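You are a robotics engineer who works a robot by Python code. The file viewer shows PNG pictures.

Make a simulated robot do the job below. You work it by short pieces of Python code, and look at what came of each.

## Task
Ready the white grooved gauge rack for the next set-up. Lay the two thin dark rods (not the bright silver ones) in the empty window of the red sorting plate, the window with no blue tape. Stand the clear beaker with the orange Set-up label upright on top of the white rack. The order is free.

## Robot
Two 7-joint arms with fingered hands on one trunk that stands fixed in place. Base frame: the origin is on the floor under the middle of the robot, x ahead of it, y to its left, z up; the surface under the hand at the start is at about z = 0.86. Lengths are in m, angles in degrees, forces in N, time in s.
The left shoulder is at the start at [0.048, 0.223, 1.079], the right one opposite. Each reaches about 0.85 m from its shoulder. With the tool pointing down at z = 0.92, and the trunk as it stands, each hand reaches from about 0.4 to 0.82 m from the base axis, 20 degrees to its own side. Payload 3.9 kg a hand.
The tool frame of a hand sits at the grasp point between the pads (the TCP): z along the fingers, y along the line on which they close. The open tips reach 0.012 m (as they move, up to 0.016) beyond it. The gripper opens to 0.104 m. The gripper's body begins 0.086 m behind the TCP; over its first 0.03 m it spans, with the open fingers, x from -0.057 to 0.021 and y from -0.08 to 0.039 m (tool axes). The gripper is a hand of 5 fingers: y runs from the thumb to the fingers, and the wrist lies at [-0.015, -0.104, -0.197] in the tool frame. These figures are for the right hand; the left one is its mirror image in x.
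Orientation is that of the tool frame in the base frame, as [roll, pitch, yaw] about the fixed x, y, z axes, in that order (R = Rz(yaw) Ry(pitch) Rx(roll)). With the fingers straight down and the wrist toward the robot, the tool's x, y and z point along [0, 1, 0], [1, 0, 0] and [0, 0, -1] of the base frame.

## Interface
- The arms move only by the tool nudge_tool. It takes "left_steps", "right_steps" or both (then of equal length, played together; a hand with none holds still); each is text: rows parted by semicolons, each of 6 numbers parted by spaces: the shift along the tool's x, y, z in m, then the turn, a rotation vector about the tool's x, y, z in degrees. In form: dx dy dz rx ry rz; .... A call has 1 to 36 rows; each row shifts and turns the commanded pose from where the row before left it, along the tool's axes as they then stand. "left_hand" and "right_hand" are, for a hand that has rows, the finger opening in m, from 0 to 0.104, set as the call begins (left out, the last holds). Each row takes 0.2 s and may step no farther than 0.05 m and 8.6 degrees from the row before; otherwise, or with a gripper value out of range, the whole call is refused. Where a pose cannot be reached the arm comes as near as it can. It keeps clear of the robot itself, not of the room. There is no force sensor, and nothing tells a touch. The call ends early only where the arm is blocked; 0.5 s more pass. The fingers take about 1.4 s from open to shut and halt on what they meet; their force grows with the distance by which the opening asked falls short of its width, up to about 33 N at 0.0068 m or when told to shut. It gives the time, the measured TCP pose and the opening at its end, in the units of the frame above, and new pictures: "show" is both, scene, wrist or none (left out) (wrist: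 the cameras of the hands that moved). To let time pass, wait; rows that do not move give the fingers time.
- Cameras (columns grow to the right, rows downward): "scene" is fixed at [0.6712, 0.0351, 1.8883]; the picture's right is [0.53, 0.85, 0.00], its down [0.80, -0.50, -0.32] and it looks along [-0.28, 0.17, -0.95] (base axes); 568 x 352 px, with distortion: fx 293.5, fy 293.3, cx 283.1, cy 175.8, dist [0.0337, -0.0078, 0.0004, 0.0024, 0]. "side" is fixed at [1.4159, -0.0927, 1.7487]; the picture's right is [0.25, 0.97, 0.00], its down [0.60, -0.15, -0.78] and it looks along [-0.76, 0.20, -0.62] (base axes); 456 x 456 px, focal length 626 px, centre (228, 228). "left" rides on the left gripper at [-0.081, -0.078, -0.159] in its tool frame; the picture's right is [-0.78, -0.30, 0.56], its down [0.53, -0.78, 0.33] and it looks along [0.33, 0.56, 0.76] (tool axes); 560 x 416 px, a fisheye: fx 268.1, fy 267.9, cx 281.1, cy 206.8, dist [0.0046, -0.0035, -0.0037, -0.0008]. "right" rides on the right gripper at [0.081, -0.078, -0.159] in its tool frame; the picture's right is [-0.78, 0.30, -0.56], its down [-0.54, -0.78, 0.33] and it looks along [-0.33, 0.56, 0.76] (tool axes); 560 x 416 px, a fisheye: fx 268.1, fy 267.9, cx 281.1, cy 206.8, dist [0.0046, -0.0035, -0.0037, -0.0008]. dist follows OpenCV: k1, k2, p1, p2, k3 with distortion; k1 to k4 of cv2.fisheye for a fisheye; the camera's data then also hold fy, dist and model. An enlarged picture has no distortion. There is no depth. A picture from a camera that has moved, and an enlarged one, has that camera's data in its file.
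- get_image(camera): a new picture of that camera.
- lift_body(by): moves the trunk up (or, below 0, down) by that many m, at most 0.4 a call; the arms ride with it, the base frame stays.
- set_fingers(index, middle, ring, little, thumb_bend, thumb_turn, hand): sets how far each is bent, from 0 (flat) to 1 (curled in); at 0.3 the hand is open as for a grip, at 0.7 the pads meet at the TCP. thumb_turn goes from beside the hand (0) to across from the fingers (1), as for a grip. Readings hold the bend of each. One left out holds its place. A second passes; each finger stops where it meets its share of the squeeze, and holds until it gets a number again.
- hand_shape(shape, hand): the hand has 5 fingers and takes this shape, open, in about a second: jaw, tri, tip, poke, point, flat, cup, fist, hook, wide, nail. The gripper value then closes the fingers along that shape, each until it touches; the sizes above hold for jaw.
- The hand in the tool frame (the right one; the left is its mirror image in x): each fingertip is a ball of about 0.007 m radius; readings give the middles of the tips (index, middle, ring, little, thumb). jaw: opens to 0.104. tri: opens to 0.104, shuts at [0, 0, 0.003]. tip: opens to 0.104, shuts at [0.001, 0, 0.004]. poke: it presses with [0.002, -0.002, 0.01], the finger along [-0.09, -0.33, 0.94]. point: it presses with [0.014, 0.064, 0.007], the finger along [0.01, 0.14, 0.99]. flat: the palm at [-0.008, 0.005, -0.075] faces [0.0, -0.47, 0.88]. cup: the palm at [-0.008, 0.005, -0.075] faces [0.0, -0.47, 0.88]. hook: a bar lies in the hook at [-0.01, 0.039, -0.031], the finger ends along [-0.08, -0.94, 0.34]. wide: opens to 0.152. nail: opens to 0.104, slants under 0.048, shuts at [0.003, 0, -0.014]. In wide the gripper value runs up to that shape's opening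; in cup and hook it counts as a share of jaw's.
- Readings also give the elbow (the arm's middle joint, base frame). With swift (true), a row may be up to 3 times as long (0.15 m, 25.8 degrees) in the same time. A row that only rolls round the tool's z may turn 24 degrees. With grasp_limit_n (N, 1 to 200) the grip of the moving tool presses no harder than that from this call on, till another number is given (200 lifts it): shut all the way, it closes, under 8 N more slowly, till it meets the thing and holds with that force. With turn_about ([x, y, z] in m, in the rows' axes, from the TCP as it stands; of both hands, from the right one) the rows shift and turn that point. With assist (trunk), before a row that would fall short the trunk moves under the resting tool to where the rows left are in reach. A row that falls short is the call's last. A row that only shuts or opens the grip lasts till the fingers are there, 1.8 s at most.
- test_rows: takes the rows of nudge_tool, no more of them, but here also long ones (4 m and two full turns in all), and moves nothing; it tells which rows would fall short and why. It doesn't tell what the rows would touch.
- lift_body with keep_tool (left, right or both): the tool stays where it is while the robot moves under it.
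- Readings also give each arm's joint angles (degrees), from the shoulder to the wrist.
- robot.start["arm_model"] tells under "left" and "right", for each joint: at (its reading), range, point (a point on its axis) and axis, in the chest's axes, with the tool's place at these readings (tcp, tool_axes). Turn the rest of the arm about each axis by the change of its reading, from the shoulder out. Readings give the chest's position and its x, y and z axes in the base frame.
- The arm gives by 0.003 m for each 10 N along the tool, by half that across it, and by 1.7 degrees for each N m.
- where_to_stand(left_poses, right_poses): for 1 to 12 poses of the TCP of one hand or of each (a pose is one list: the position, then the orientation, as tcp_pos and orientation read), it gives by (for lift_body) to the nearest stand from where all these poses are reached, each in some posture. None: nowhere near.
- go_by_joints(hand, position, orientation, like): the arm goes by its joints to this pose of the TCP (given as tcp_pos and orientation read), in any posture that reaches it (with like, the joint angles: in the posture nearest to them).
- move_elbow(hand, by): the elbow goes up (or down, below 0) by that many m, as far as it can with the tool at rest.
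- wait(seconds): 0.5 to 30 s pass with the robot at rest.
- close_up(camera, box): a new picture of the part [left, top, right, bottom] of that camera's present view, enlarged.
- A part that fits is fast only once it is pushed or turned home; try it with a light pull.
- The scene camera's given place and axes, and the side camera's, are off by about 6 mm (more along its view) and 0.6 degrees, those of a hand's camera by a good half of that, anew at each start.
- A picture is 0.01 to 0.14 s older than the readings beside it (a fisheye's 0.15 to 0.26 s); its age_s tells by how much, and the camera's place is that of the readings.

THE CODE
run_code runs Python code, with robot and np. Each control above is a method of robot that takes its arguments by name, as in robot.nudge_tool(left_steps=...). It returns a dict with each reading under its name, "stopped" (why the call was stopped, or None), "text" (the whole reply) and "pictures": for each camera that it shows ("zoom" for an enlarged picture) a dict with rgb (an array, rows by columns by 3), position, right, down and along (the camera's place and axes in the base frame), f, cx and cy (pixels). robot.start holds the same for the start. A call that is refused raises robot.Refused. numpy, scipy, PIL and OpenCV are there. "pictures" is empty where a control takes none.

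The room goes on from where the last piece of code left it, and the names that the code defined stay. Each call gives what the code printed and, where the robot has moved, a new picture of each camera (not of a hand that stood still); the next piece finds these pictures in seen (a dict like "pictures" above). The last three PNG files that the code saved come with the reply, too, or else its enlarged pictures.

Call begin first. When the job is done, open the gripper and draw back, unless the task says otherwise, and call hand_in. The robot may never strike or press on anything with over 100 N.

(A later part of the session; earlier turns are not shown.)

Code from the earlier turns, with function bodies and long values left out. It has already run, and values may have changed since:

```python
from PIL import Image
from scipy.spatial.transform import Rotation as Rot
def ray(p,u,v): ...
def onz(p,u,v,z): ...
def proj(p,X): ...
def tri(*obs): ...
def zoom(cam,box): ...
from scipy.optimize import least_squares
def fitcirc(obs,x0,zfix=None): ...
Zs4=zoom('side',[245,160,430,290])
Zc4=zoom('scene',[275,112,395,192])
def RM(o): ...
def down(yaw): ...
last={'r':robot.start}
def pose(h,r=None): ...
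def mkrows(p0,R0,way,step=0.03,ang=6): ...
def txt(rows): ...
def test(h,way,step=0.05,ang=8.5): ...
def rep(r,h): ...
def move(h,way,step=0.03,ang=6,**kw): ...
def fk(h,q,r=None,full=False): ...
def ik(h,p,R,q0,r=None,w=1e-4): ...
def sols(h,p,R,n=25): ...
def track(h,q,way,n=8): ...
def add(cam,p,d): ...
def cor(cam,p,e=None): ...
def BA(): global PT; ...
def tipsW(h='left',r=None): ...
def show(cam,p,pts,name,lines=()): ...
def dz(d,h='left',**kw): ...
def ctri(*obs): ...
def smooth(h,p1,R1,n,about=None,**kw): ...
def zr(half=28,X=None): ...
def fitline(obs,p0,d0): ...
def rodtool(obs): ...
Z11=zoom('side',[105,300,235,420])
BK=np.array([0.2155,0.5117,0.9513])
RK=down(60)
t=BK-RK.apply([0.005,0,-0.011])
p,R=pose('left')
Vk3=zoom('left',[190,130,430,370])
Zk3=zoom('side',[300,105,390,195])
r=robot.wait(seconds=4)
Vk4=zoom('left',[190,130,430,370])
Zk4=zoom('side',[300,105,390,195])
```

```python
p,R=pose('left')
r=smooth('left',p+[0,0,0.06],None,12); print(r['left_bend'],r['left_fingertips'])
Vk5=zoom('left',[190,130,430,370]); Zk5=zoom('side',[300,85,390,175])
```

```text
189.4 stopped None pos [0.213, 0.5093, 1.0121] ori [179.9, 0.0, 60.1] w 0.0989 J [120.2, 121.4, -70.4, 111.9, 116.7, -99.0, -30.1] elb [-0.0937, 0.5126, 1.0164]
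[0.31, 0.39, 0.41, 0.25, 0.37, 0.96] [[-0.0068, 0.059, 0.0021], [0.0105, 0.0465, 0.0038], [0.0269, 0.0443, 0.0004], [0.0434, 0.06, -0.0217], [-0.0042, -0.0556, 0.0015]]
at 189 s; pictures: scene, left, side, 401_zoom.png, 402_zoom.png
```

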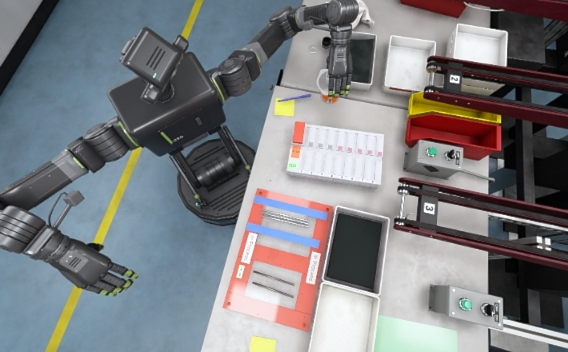

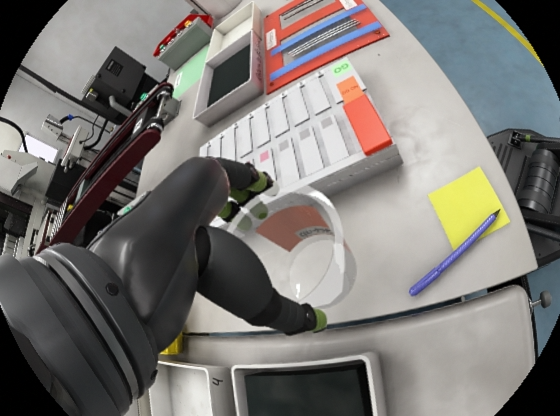

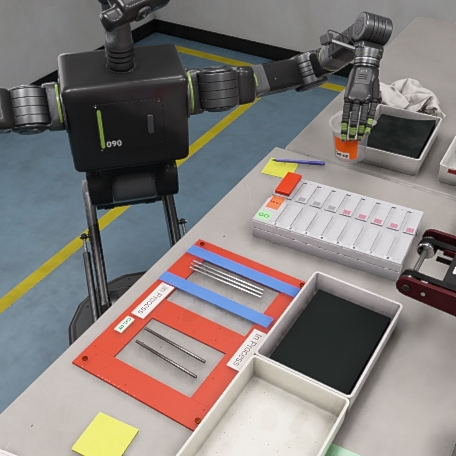

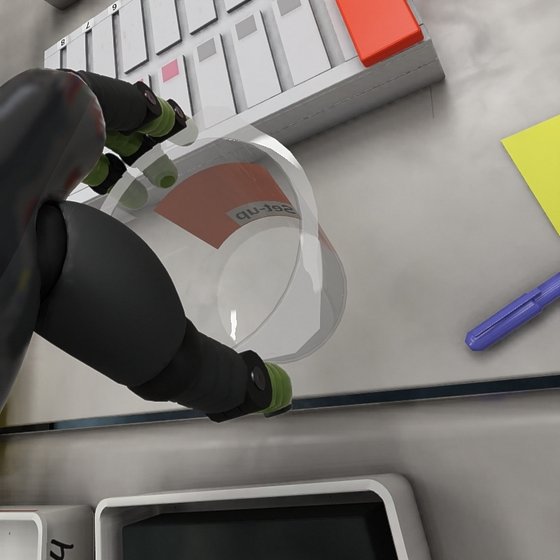

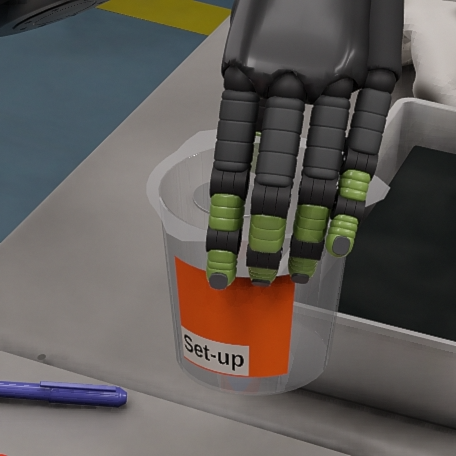

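```python
th=np.linspace(0,2*np.pi,720,endpoint=False)
def fitbeaker(obs,x0):
    def res(x):
        Rb=Rot.from_rotvec([x[3],x[4],0]); out=[]
        for c,p,(rad,h),pts in obs:
            C=x[:3]+Rb.apply(np.c_[rad*np.cos(th),rad*np.sin(th),np.full(len(th),h)]); uv=proj(cor(c,p),C)
            for q in pts:
                i=np.argmin(np.linalg.norm(uv-q,axis=1)); tg=uv[(i+1)%720]-uv[i-1]; n=np.array([-tg[1],tg[0]])/np.linalg.norm(tg); out.append((np.array(q)-uv[i])@n)
        return out
    s=least_squares(res,x0,x_scale=[.001,.001,.001,.01,.01],diff_step=None); print('res',np.round(s.fun,1)); return s.x[:3],Rot.from_rotvec([s.x[3],s.x[4],0])
RIM=(0.0447,0.092);BASE=(0.0352,0.0)
p,R=pose('left')
B0,Rb=fitbeaker([('left',Vk5,RIM,[(113,205),(140,165),(180,143),(225,141),(265,152),(295,195),(301,250),(285,300),(250,345)]),
 ('left',Vk5,BASE,[(218,290),(228,250),(260,226),(347,290),(335,335),(300,360)]),
 ('side',Zk5,BASE,[(180,362),(205,385),(250,396),(295,390),(322,370)]),
 ('side',Zk5,RIM,[(161,195),(172,170),(200,153),(170,215),(195,228)])],[0.2155,0.5117,0.932,0,0])
ax=Rb.apply([0,0,1]); print(B0,ax,np.degrees(np.arccos(ax[2])))
Bt=R.inv().apply(B0-p); axt=R.inv().apply(ax); print(Bt,axt)
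for n,a,b in [('near-left',(18,214),(75,256)),('near-right',(388,326),(486,316)),('far-right',(440,194),(498,98))]:
    print(n,ctri(('side',Zs4,*a),('scene',Zc4,*b)))
for uv in [(288,186),(321,189),(290,166),(322,171)]: X=onz(cor('scene',Zc4),*uv,0.911); print(X)
```

```text
res [ 0.5  3.6  0.9 -3.3  1.1 -0.2 -0.1 -0.4  1.3 -0.5  4.4  4.1  3.1  4.3
  2.  -1.1 -2.6 -0.6  0.4 -1.  -1.2 -2.1 -0.9  2.6  1.9]
[0.2181 0.517  0.9313] [-0.0376 -0.0897  0.9953] 5.583679720070184
[0.0092 0.0005 0.0808] [-0.0965  0.0139 -0.9952]
near-left (array([0.3752, 0.2253, 0.9077]), [0.001, 0.001])
near-right (array([0.5917, 0.4753, 0.9066]), [0.0004, 0.0004])
far-right (array([0.447 , 0.5983, 0.913 ]), [0.0005, 0.0005])
[0.418  0.4055 0.911 ]
[0.4345 0.4267 0.911 ]
[0.4043 0.4172 0.911 ]
[0.422  0.4368 0.911 ]
at 189 s; pictures: none, as the robot has not moved
```

```python
p,R=pose('left')
v=np.cross(ax,[0,0,1]); Rc=Rot.from_rotvec(v/np.linalg.norm(v)*np.arccos(ax[2]))
RT=Rot.from_euler('z',10,degrees=True)*Rc*R; print(RT.apply(axt))
G=np.array([0.415,0.414,0.936])
r=smooth('left',G-RT.apply(Bt),RT,24); print(r['left_bend'],r['left_fingertips'])
Vk6=zoom('left',[190,130,430,370]); Zk6=zoom('side',[295,135,395,235]); Rk6=zr(24,X=[G+[0,0,0.03]])
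```

```text
[0. 0. 1.]
194.9 stopped None pos [0.4134, 0.4147, 1.0186] ori [179.2, 5.5, 70.0] w 0.0988 J [109.2, 91.3, -73.0, 108.3, 104.1, -78.4, 1.7] elb [0.0624, 0.5478, 1.0742]
[0.31, 0.39, 0.41, 0.25, 0.37, 0.96] [[-0.0068, 0.059, 0.0021], [0.0105, 0.0465, 0.0038], [0.0269, 0.0443, 0.0004], [0.0434, 0.06, -0.0217], [-0.0042, -0.0556, 0.0015]]
at 195 s; pictures: scene, left, side, 406_zoom.png, 407_zoom.png, 409_zoom.png
```

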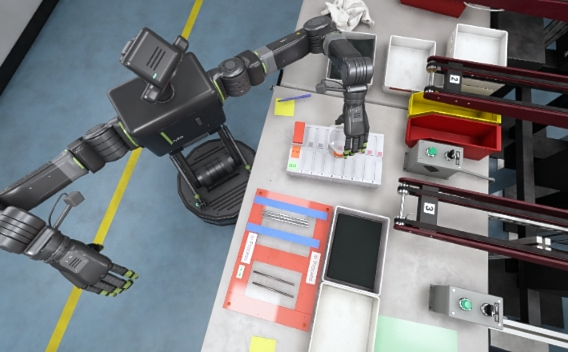

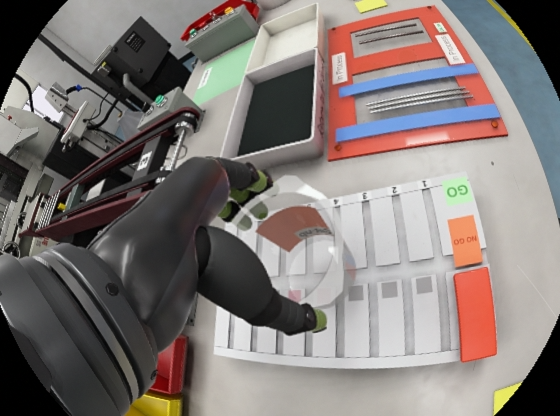

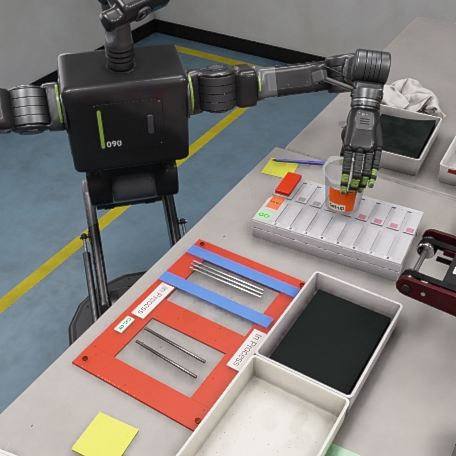

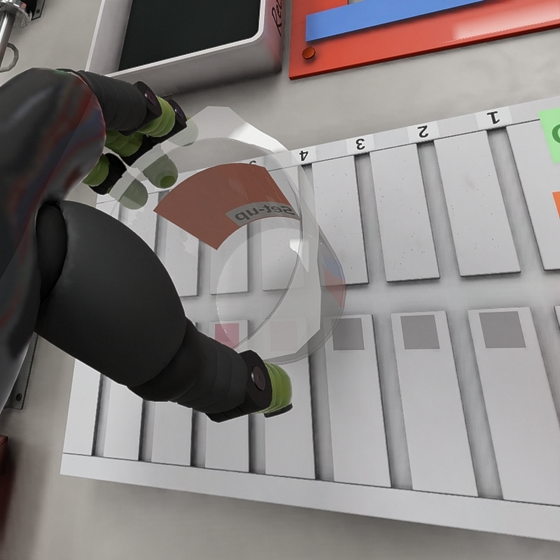

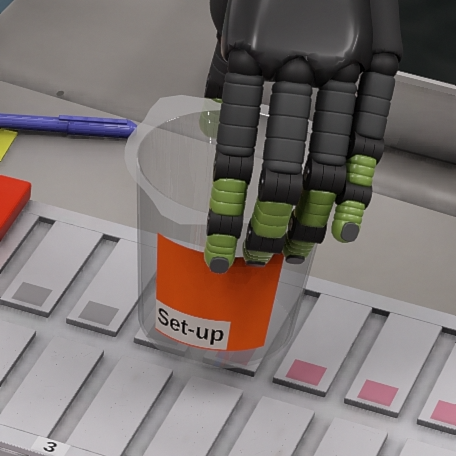

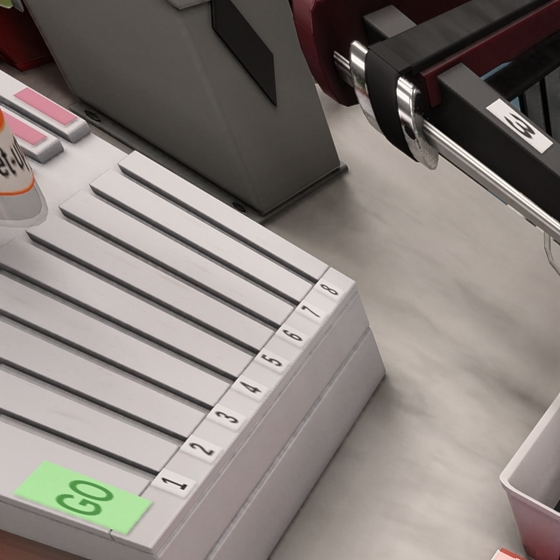

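```python
def basez():
    p,R=pose('left'); return p+R.apply(Bt)
print(basez())
p,R=pose('left')
r=smooth('left',p+[0,0,0.916-basez()[2]],None,6); print(basez())
ims=[]
for d in (-0.003,-0.002,-0.002):
    r=dz(d); print(basez()); ims.append(zoom('side',[305,170,385,230])['rgb'])
Vk7=zoom('left',[190,130,430,370])
Image.fromarray(np.hstack(ims)).save('a.png'); Image.fromarray(np.hstack([Vk6['rgb'],Vk7['rgb']])).save('b.png')
```

```text
[0.4154 0.4155 0.9373]
196.3 stopped None pos [0.4127, 0.4128, 0.997] ori [179.2, 5.5, 70.0] w 0.0988 J [106.8, 93.0, -74.7, 110.1, 103.5, -74.5, 0.9] elb [0.0514, 0.552, 1.0742]
[0.4147 0.4136 0.9157]
None [0.4123, 0.4147, 0.993] [179.2, 5.5, 70.0] 0.0988 [-0.0068, 0.059, 0.0021] [-0.0042, -0.0556, 0.0015] [0.31, 0.39, 0.41, 0.25, 0.37, 0.96]
[0.4143 0.4155 0.9117]
None [0.4133, 0.4131, 0.9919] [179.2, 5.5, 70.0] 0.0988 [-0.0068, 0.059, 0.0021] [-0.0042, -0.0556, 0.0015] [0.31, 0.39, 0.41, 0.25, 0.37, 0.96]
[0.4153 0.4139 0.9106]
None [0.4141, 0.4139, 0.9919] [178.9, 5.4, 70.0] 0.0989 [-0.0068, 0.059, 0.0021] [-0.0042, -0.0556, 0.0015] [0.31, 0.39, 0.41, 0.25, 0.37, 0.96]
[0.4165 0.4147 0.9106]
at 198 s; pictures: scene, left, side, a.png, b.png
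```

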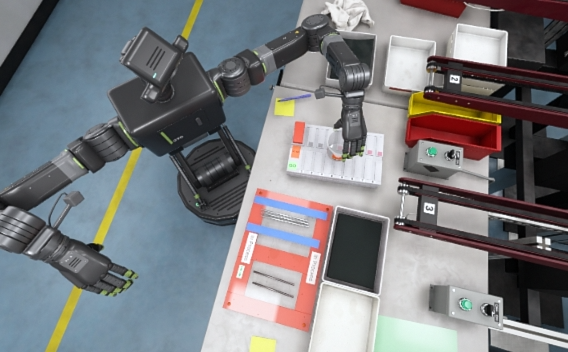

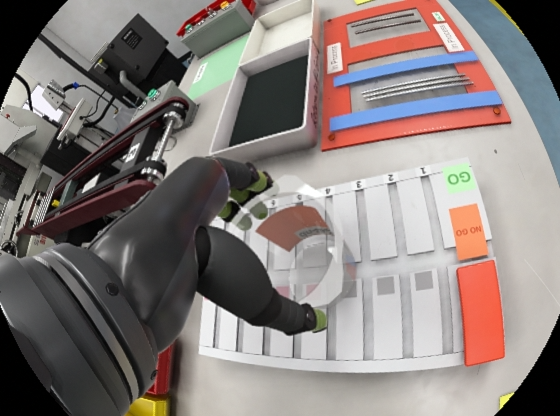

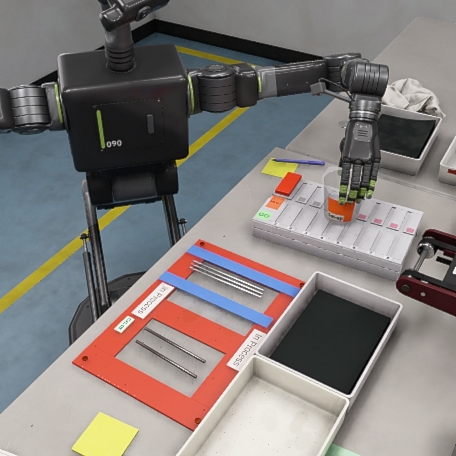

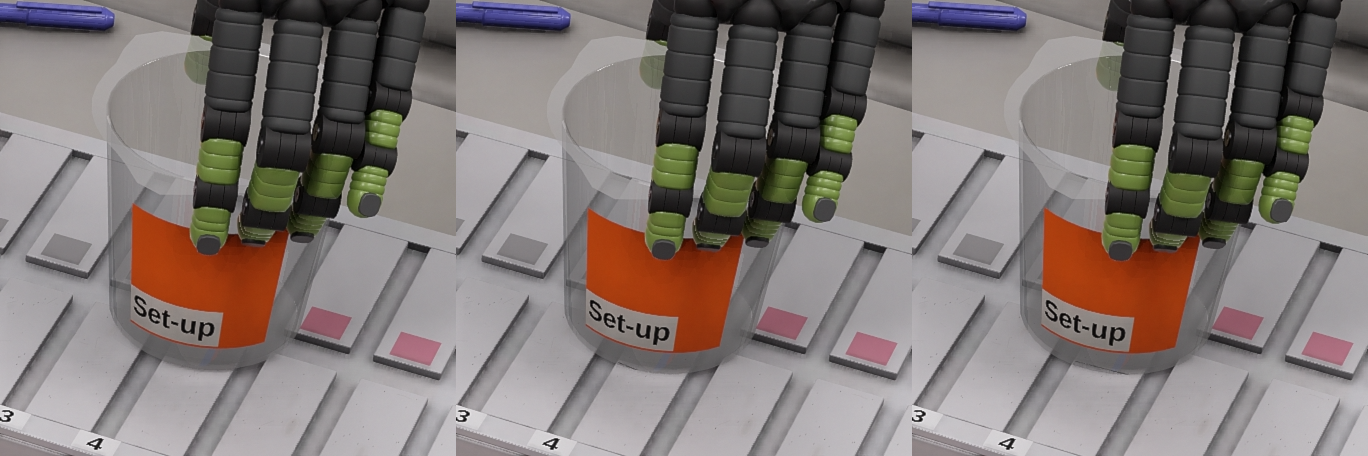

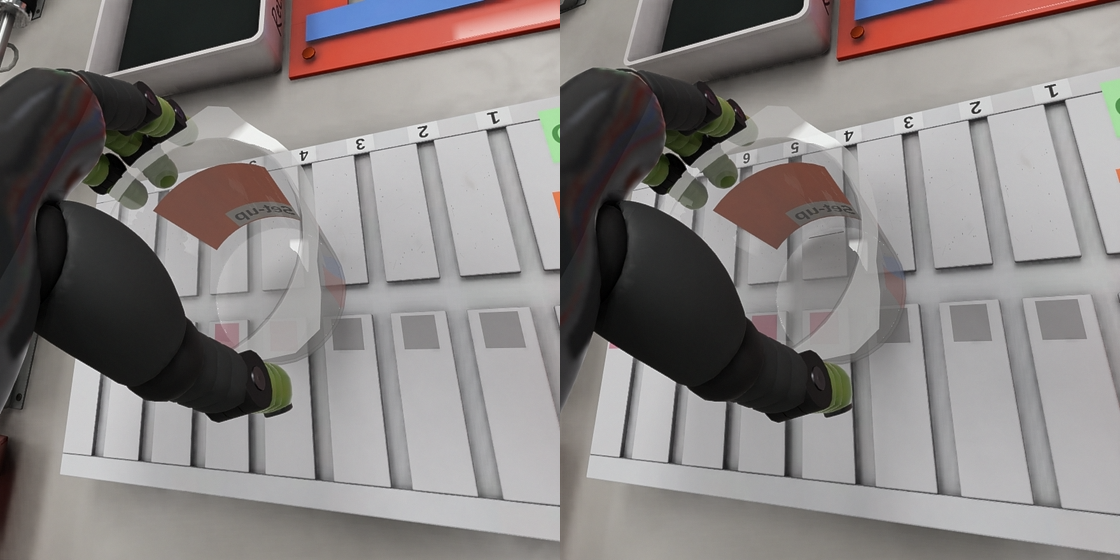

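```python
print(last['r']['left_shape'])
r=dz(0.001)
r=robot.set_fingers(index=0.25,middle=0.27,ring=0.27,thumb_bend=0.3,hand='left'); last['r']=r; print(r['left_width'],r['left_bend'],r['left_fingertips'])
r=robot.nudge_tool(left_steps='0 0 0 0 0 0',left_hand=0.14); r=robot.wait(seconds=0.8); last['r']=r; rep(r,'left'); print(r['left_fingertips'])
Vk8=zoom('left',[190,130,430,370]); Zk8=zoom('side',[295,145,395,245])
```

```text
fingers
None [0.4138, 0.4134, 0.992] [178.9, 5.5, 70.0] 0.0989 [-0.0068, 0.059, 0.0021] [-0.0042, -0.0556, 0.0015] [0.31, 0.39, 0.41, 0.25, 0.38, 0.96]
0.1121 [0.24, 0.28, 0.31, 0.25, 0.32, 0.96] [[-0.0084, 0.0691, -0.0019], [0.0106, 0.0628, 0.0025], [0.0274, 0.0581, -0.001], [0.0434, 0.06, -0.0217], [-0.0021, -0.0578, 0.003]]
202.5 stopped None pos [0.413, 0.4143, 0.9895] ori [179.1, 5.5, 70.0] w 0.1406 J [106.0, 93.5, -75.1, 110.5, 103.3, -73.3, 0.5] elb [0.0523, 0.5534, 1.0705]
[[-0.0056, 0.0766, -0.0099], [0.0115, 0.0768, -0.0078], [0.0282, 0.0769, -0.012], [0.0444, 0.0729, -0.0316], [0.0001, -0.0781, -0.0087]]
at 202 s; pictures: scene, left, side, 425_zoom.png, 426_zoom.png
```

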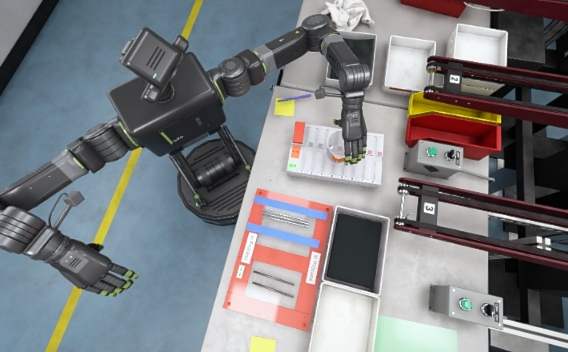

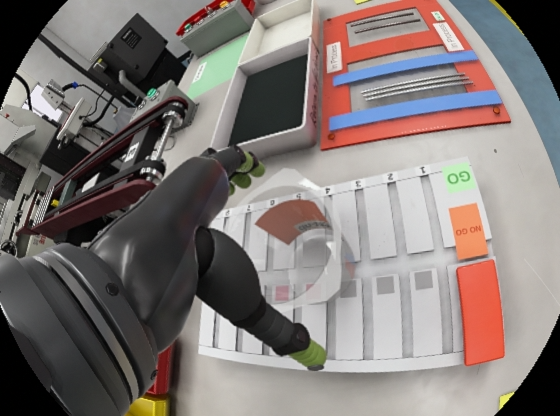

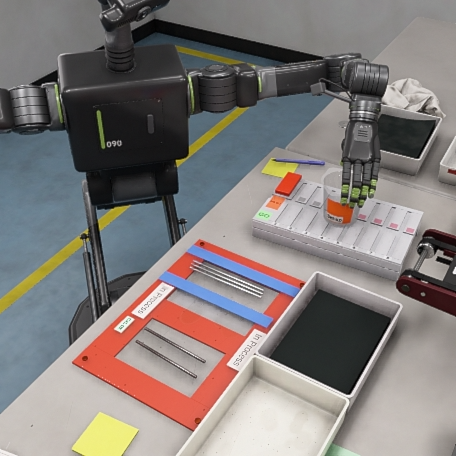

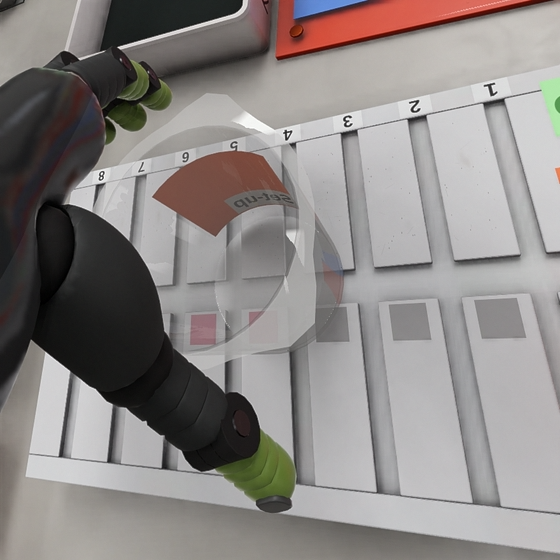

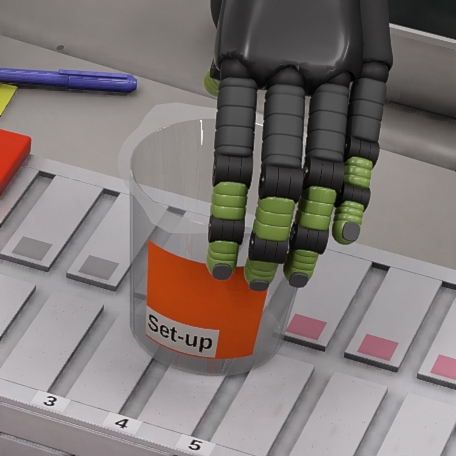

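```python
p,R=pose('left')
r=smooth('left',p+[0,0,0.09],None,10)
r=smooth('left',[0.33,0.47,1.14],down(85),10)
r=robot.wait(seconds=3); last['r']=r
Vf=robot.get_image(camera='left')['pictures']['left']; c=proj(cor('left',Vf),G+[0,0,0.02])[0]; print(c)
Vf=zoom('left',[c[0]-70,c[1]-70,c[0]+70,c[1]+70]); Zf=zoom('side',[295,145,395,245]); Cf=zoom('scene',[275,112,395,192])
```

```text
204.8 stopped None pos [0.4133, 0.4138, 1.0793] ori [179.0, 5.5, 70.0] w 0.1406 J [112.0, 85.4, -65.6, 102.3, 104.7, -88.8, 3.9] elb [0.0914, 0.5477, 1.0929]
207.0 stopped None pos [0.3286, 0.4689, 1.1405] ori [-179.9, 0.2, 85.5] w 0.1406 J [120.3, 89.2, -55.2, 104.1, 97.8, -108.9, 13.0] elb [0.0632, 0.5498, 1.0898]
[362.7319 207.0861]
at 210 s; pictures: scene, left, side, 434_zoom.png, 435_zoom.png, 436_zoom.png
```

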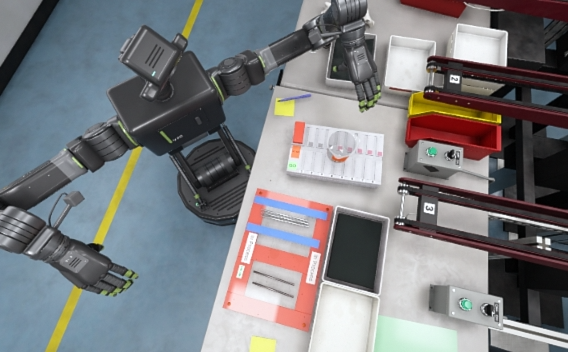

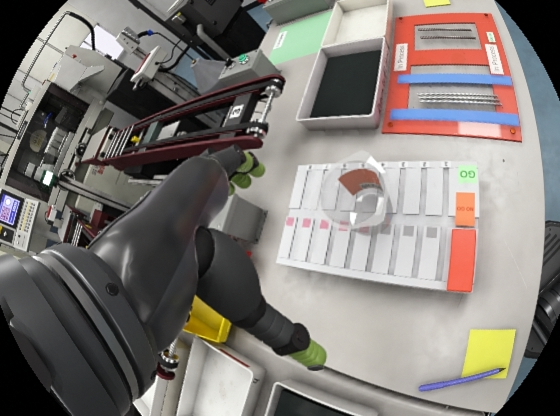

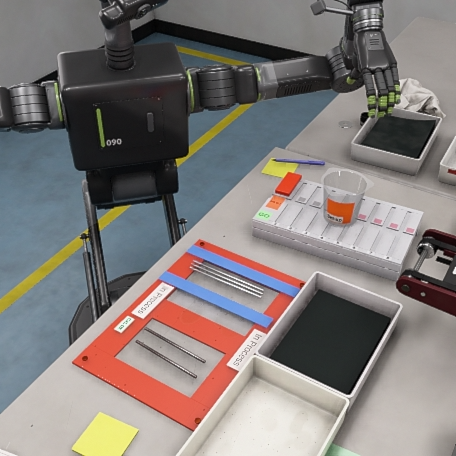

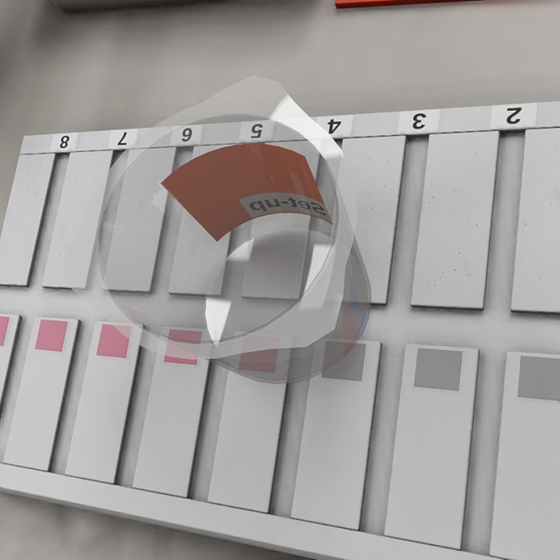

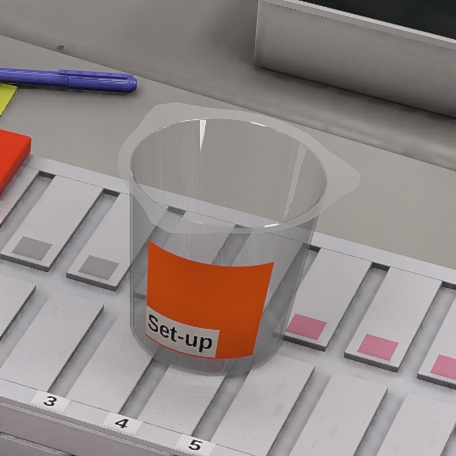

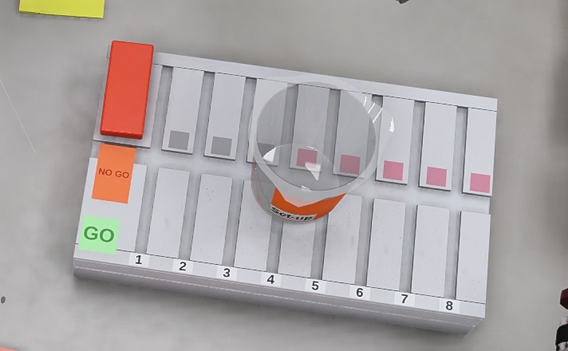

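```python
B1,Rb=fitbeaker([('side',Zf,RIM,[(131,165),(145,137),(180,122),(220,119),(270,128),(310,152),(327,182),(315,210),(280,224),(235,226),(185,214),(145,192)]),
 ('side',Zf,BASE,[(133,325),(150,353),(185,372),(225,375),(265,362)]),
 ('scene',Cf,RIM,[(258,135),(275,98),(315,83),(355,95),(377,135),(360,178),(320,193),(278,180)]),
 ('left',Vf,RIM,[(101,250),(125,175),(190,127),(265,115),(320,150),(335,220),(305,295),(240,337),(170,338),(120,305)])],[0.417,0.413,0.911,0,0])
print(B1,np.degrees(np.arccos(Rb.apply([0,0,1])[2])))
ims=[]
for c in ('scene','side'):
    a=robot.start['pictures'][c]['rgb'].astype(int); b=robot.get_image(camera=c)['pictures'][c]['rgb'].astype(int)
    Image.fromarray(np.hstack([b,np.clip(np.abs(a-b)*3,0,255)]).astype(np.uint8)).save(c+'_diff.png')
Z12=zoom('side',[105,300,235,420]); Image.fromarray(np.hstack([Z11['rgb'],Z12['rgb']])).save('c.png')
```

```text
res [-0.2  0.6 -0.  -0.4 -0.1 -1.2  0.3  2.5  0.1 -1.8 -3.5 -1.3 -2.3 -2.3
  0.1 -0.4  0.  -1.5 -2.3 -0.4  2.4  1.6  1.7  2.3  3.2 -2.4 -1.6 -3.5
  2.2  1.8 -2.4  1.6  1.  -1.3 -2.2]
[0.4195 0.4111 0.9105] 0.6437863597094767
at 210 s; pictures: scene_diff.png, side_diff.png, c.png
```

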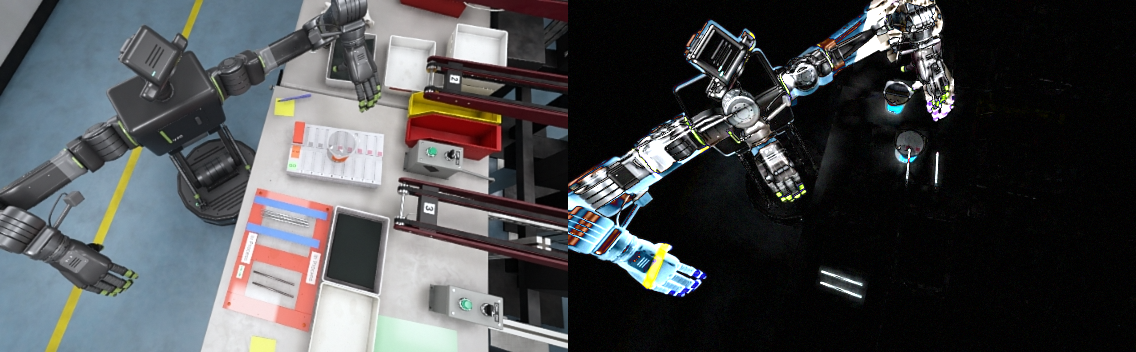

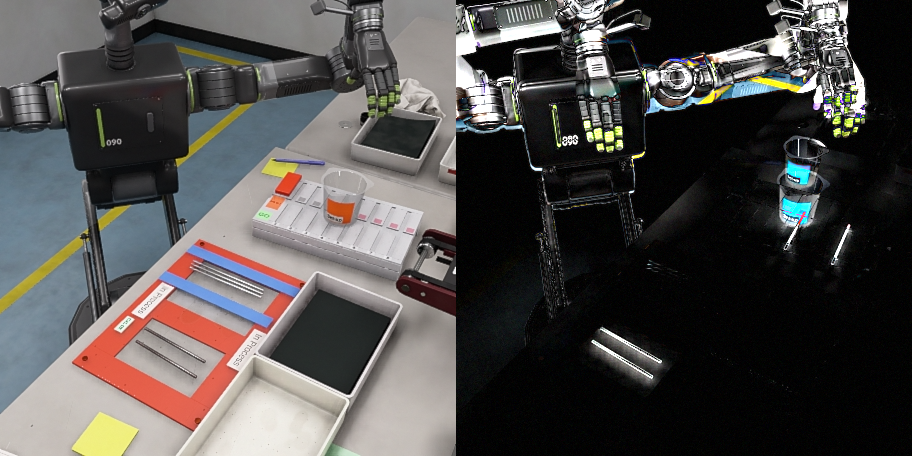

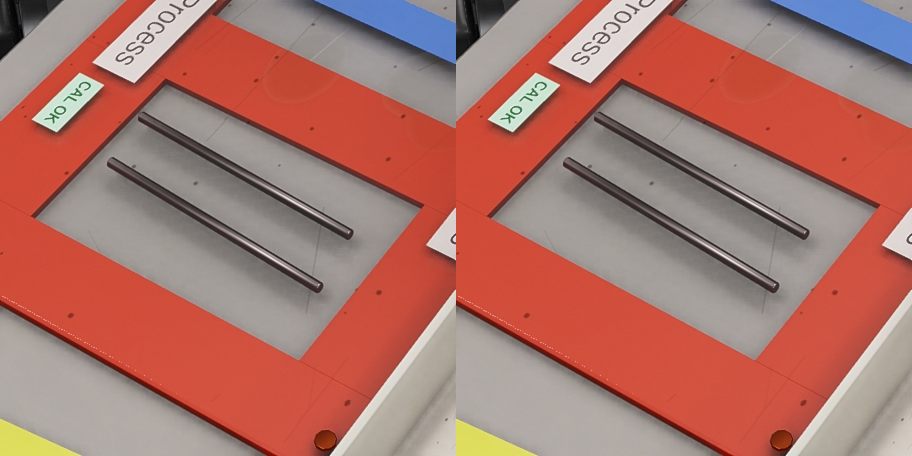

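Request:
hand_in()

```text
Handed in.
```

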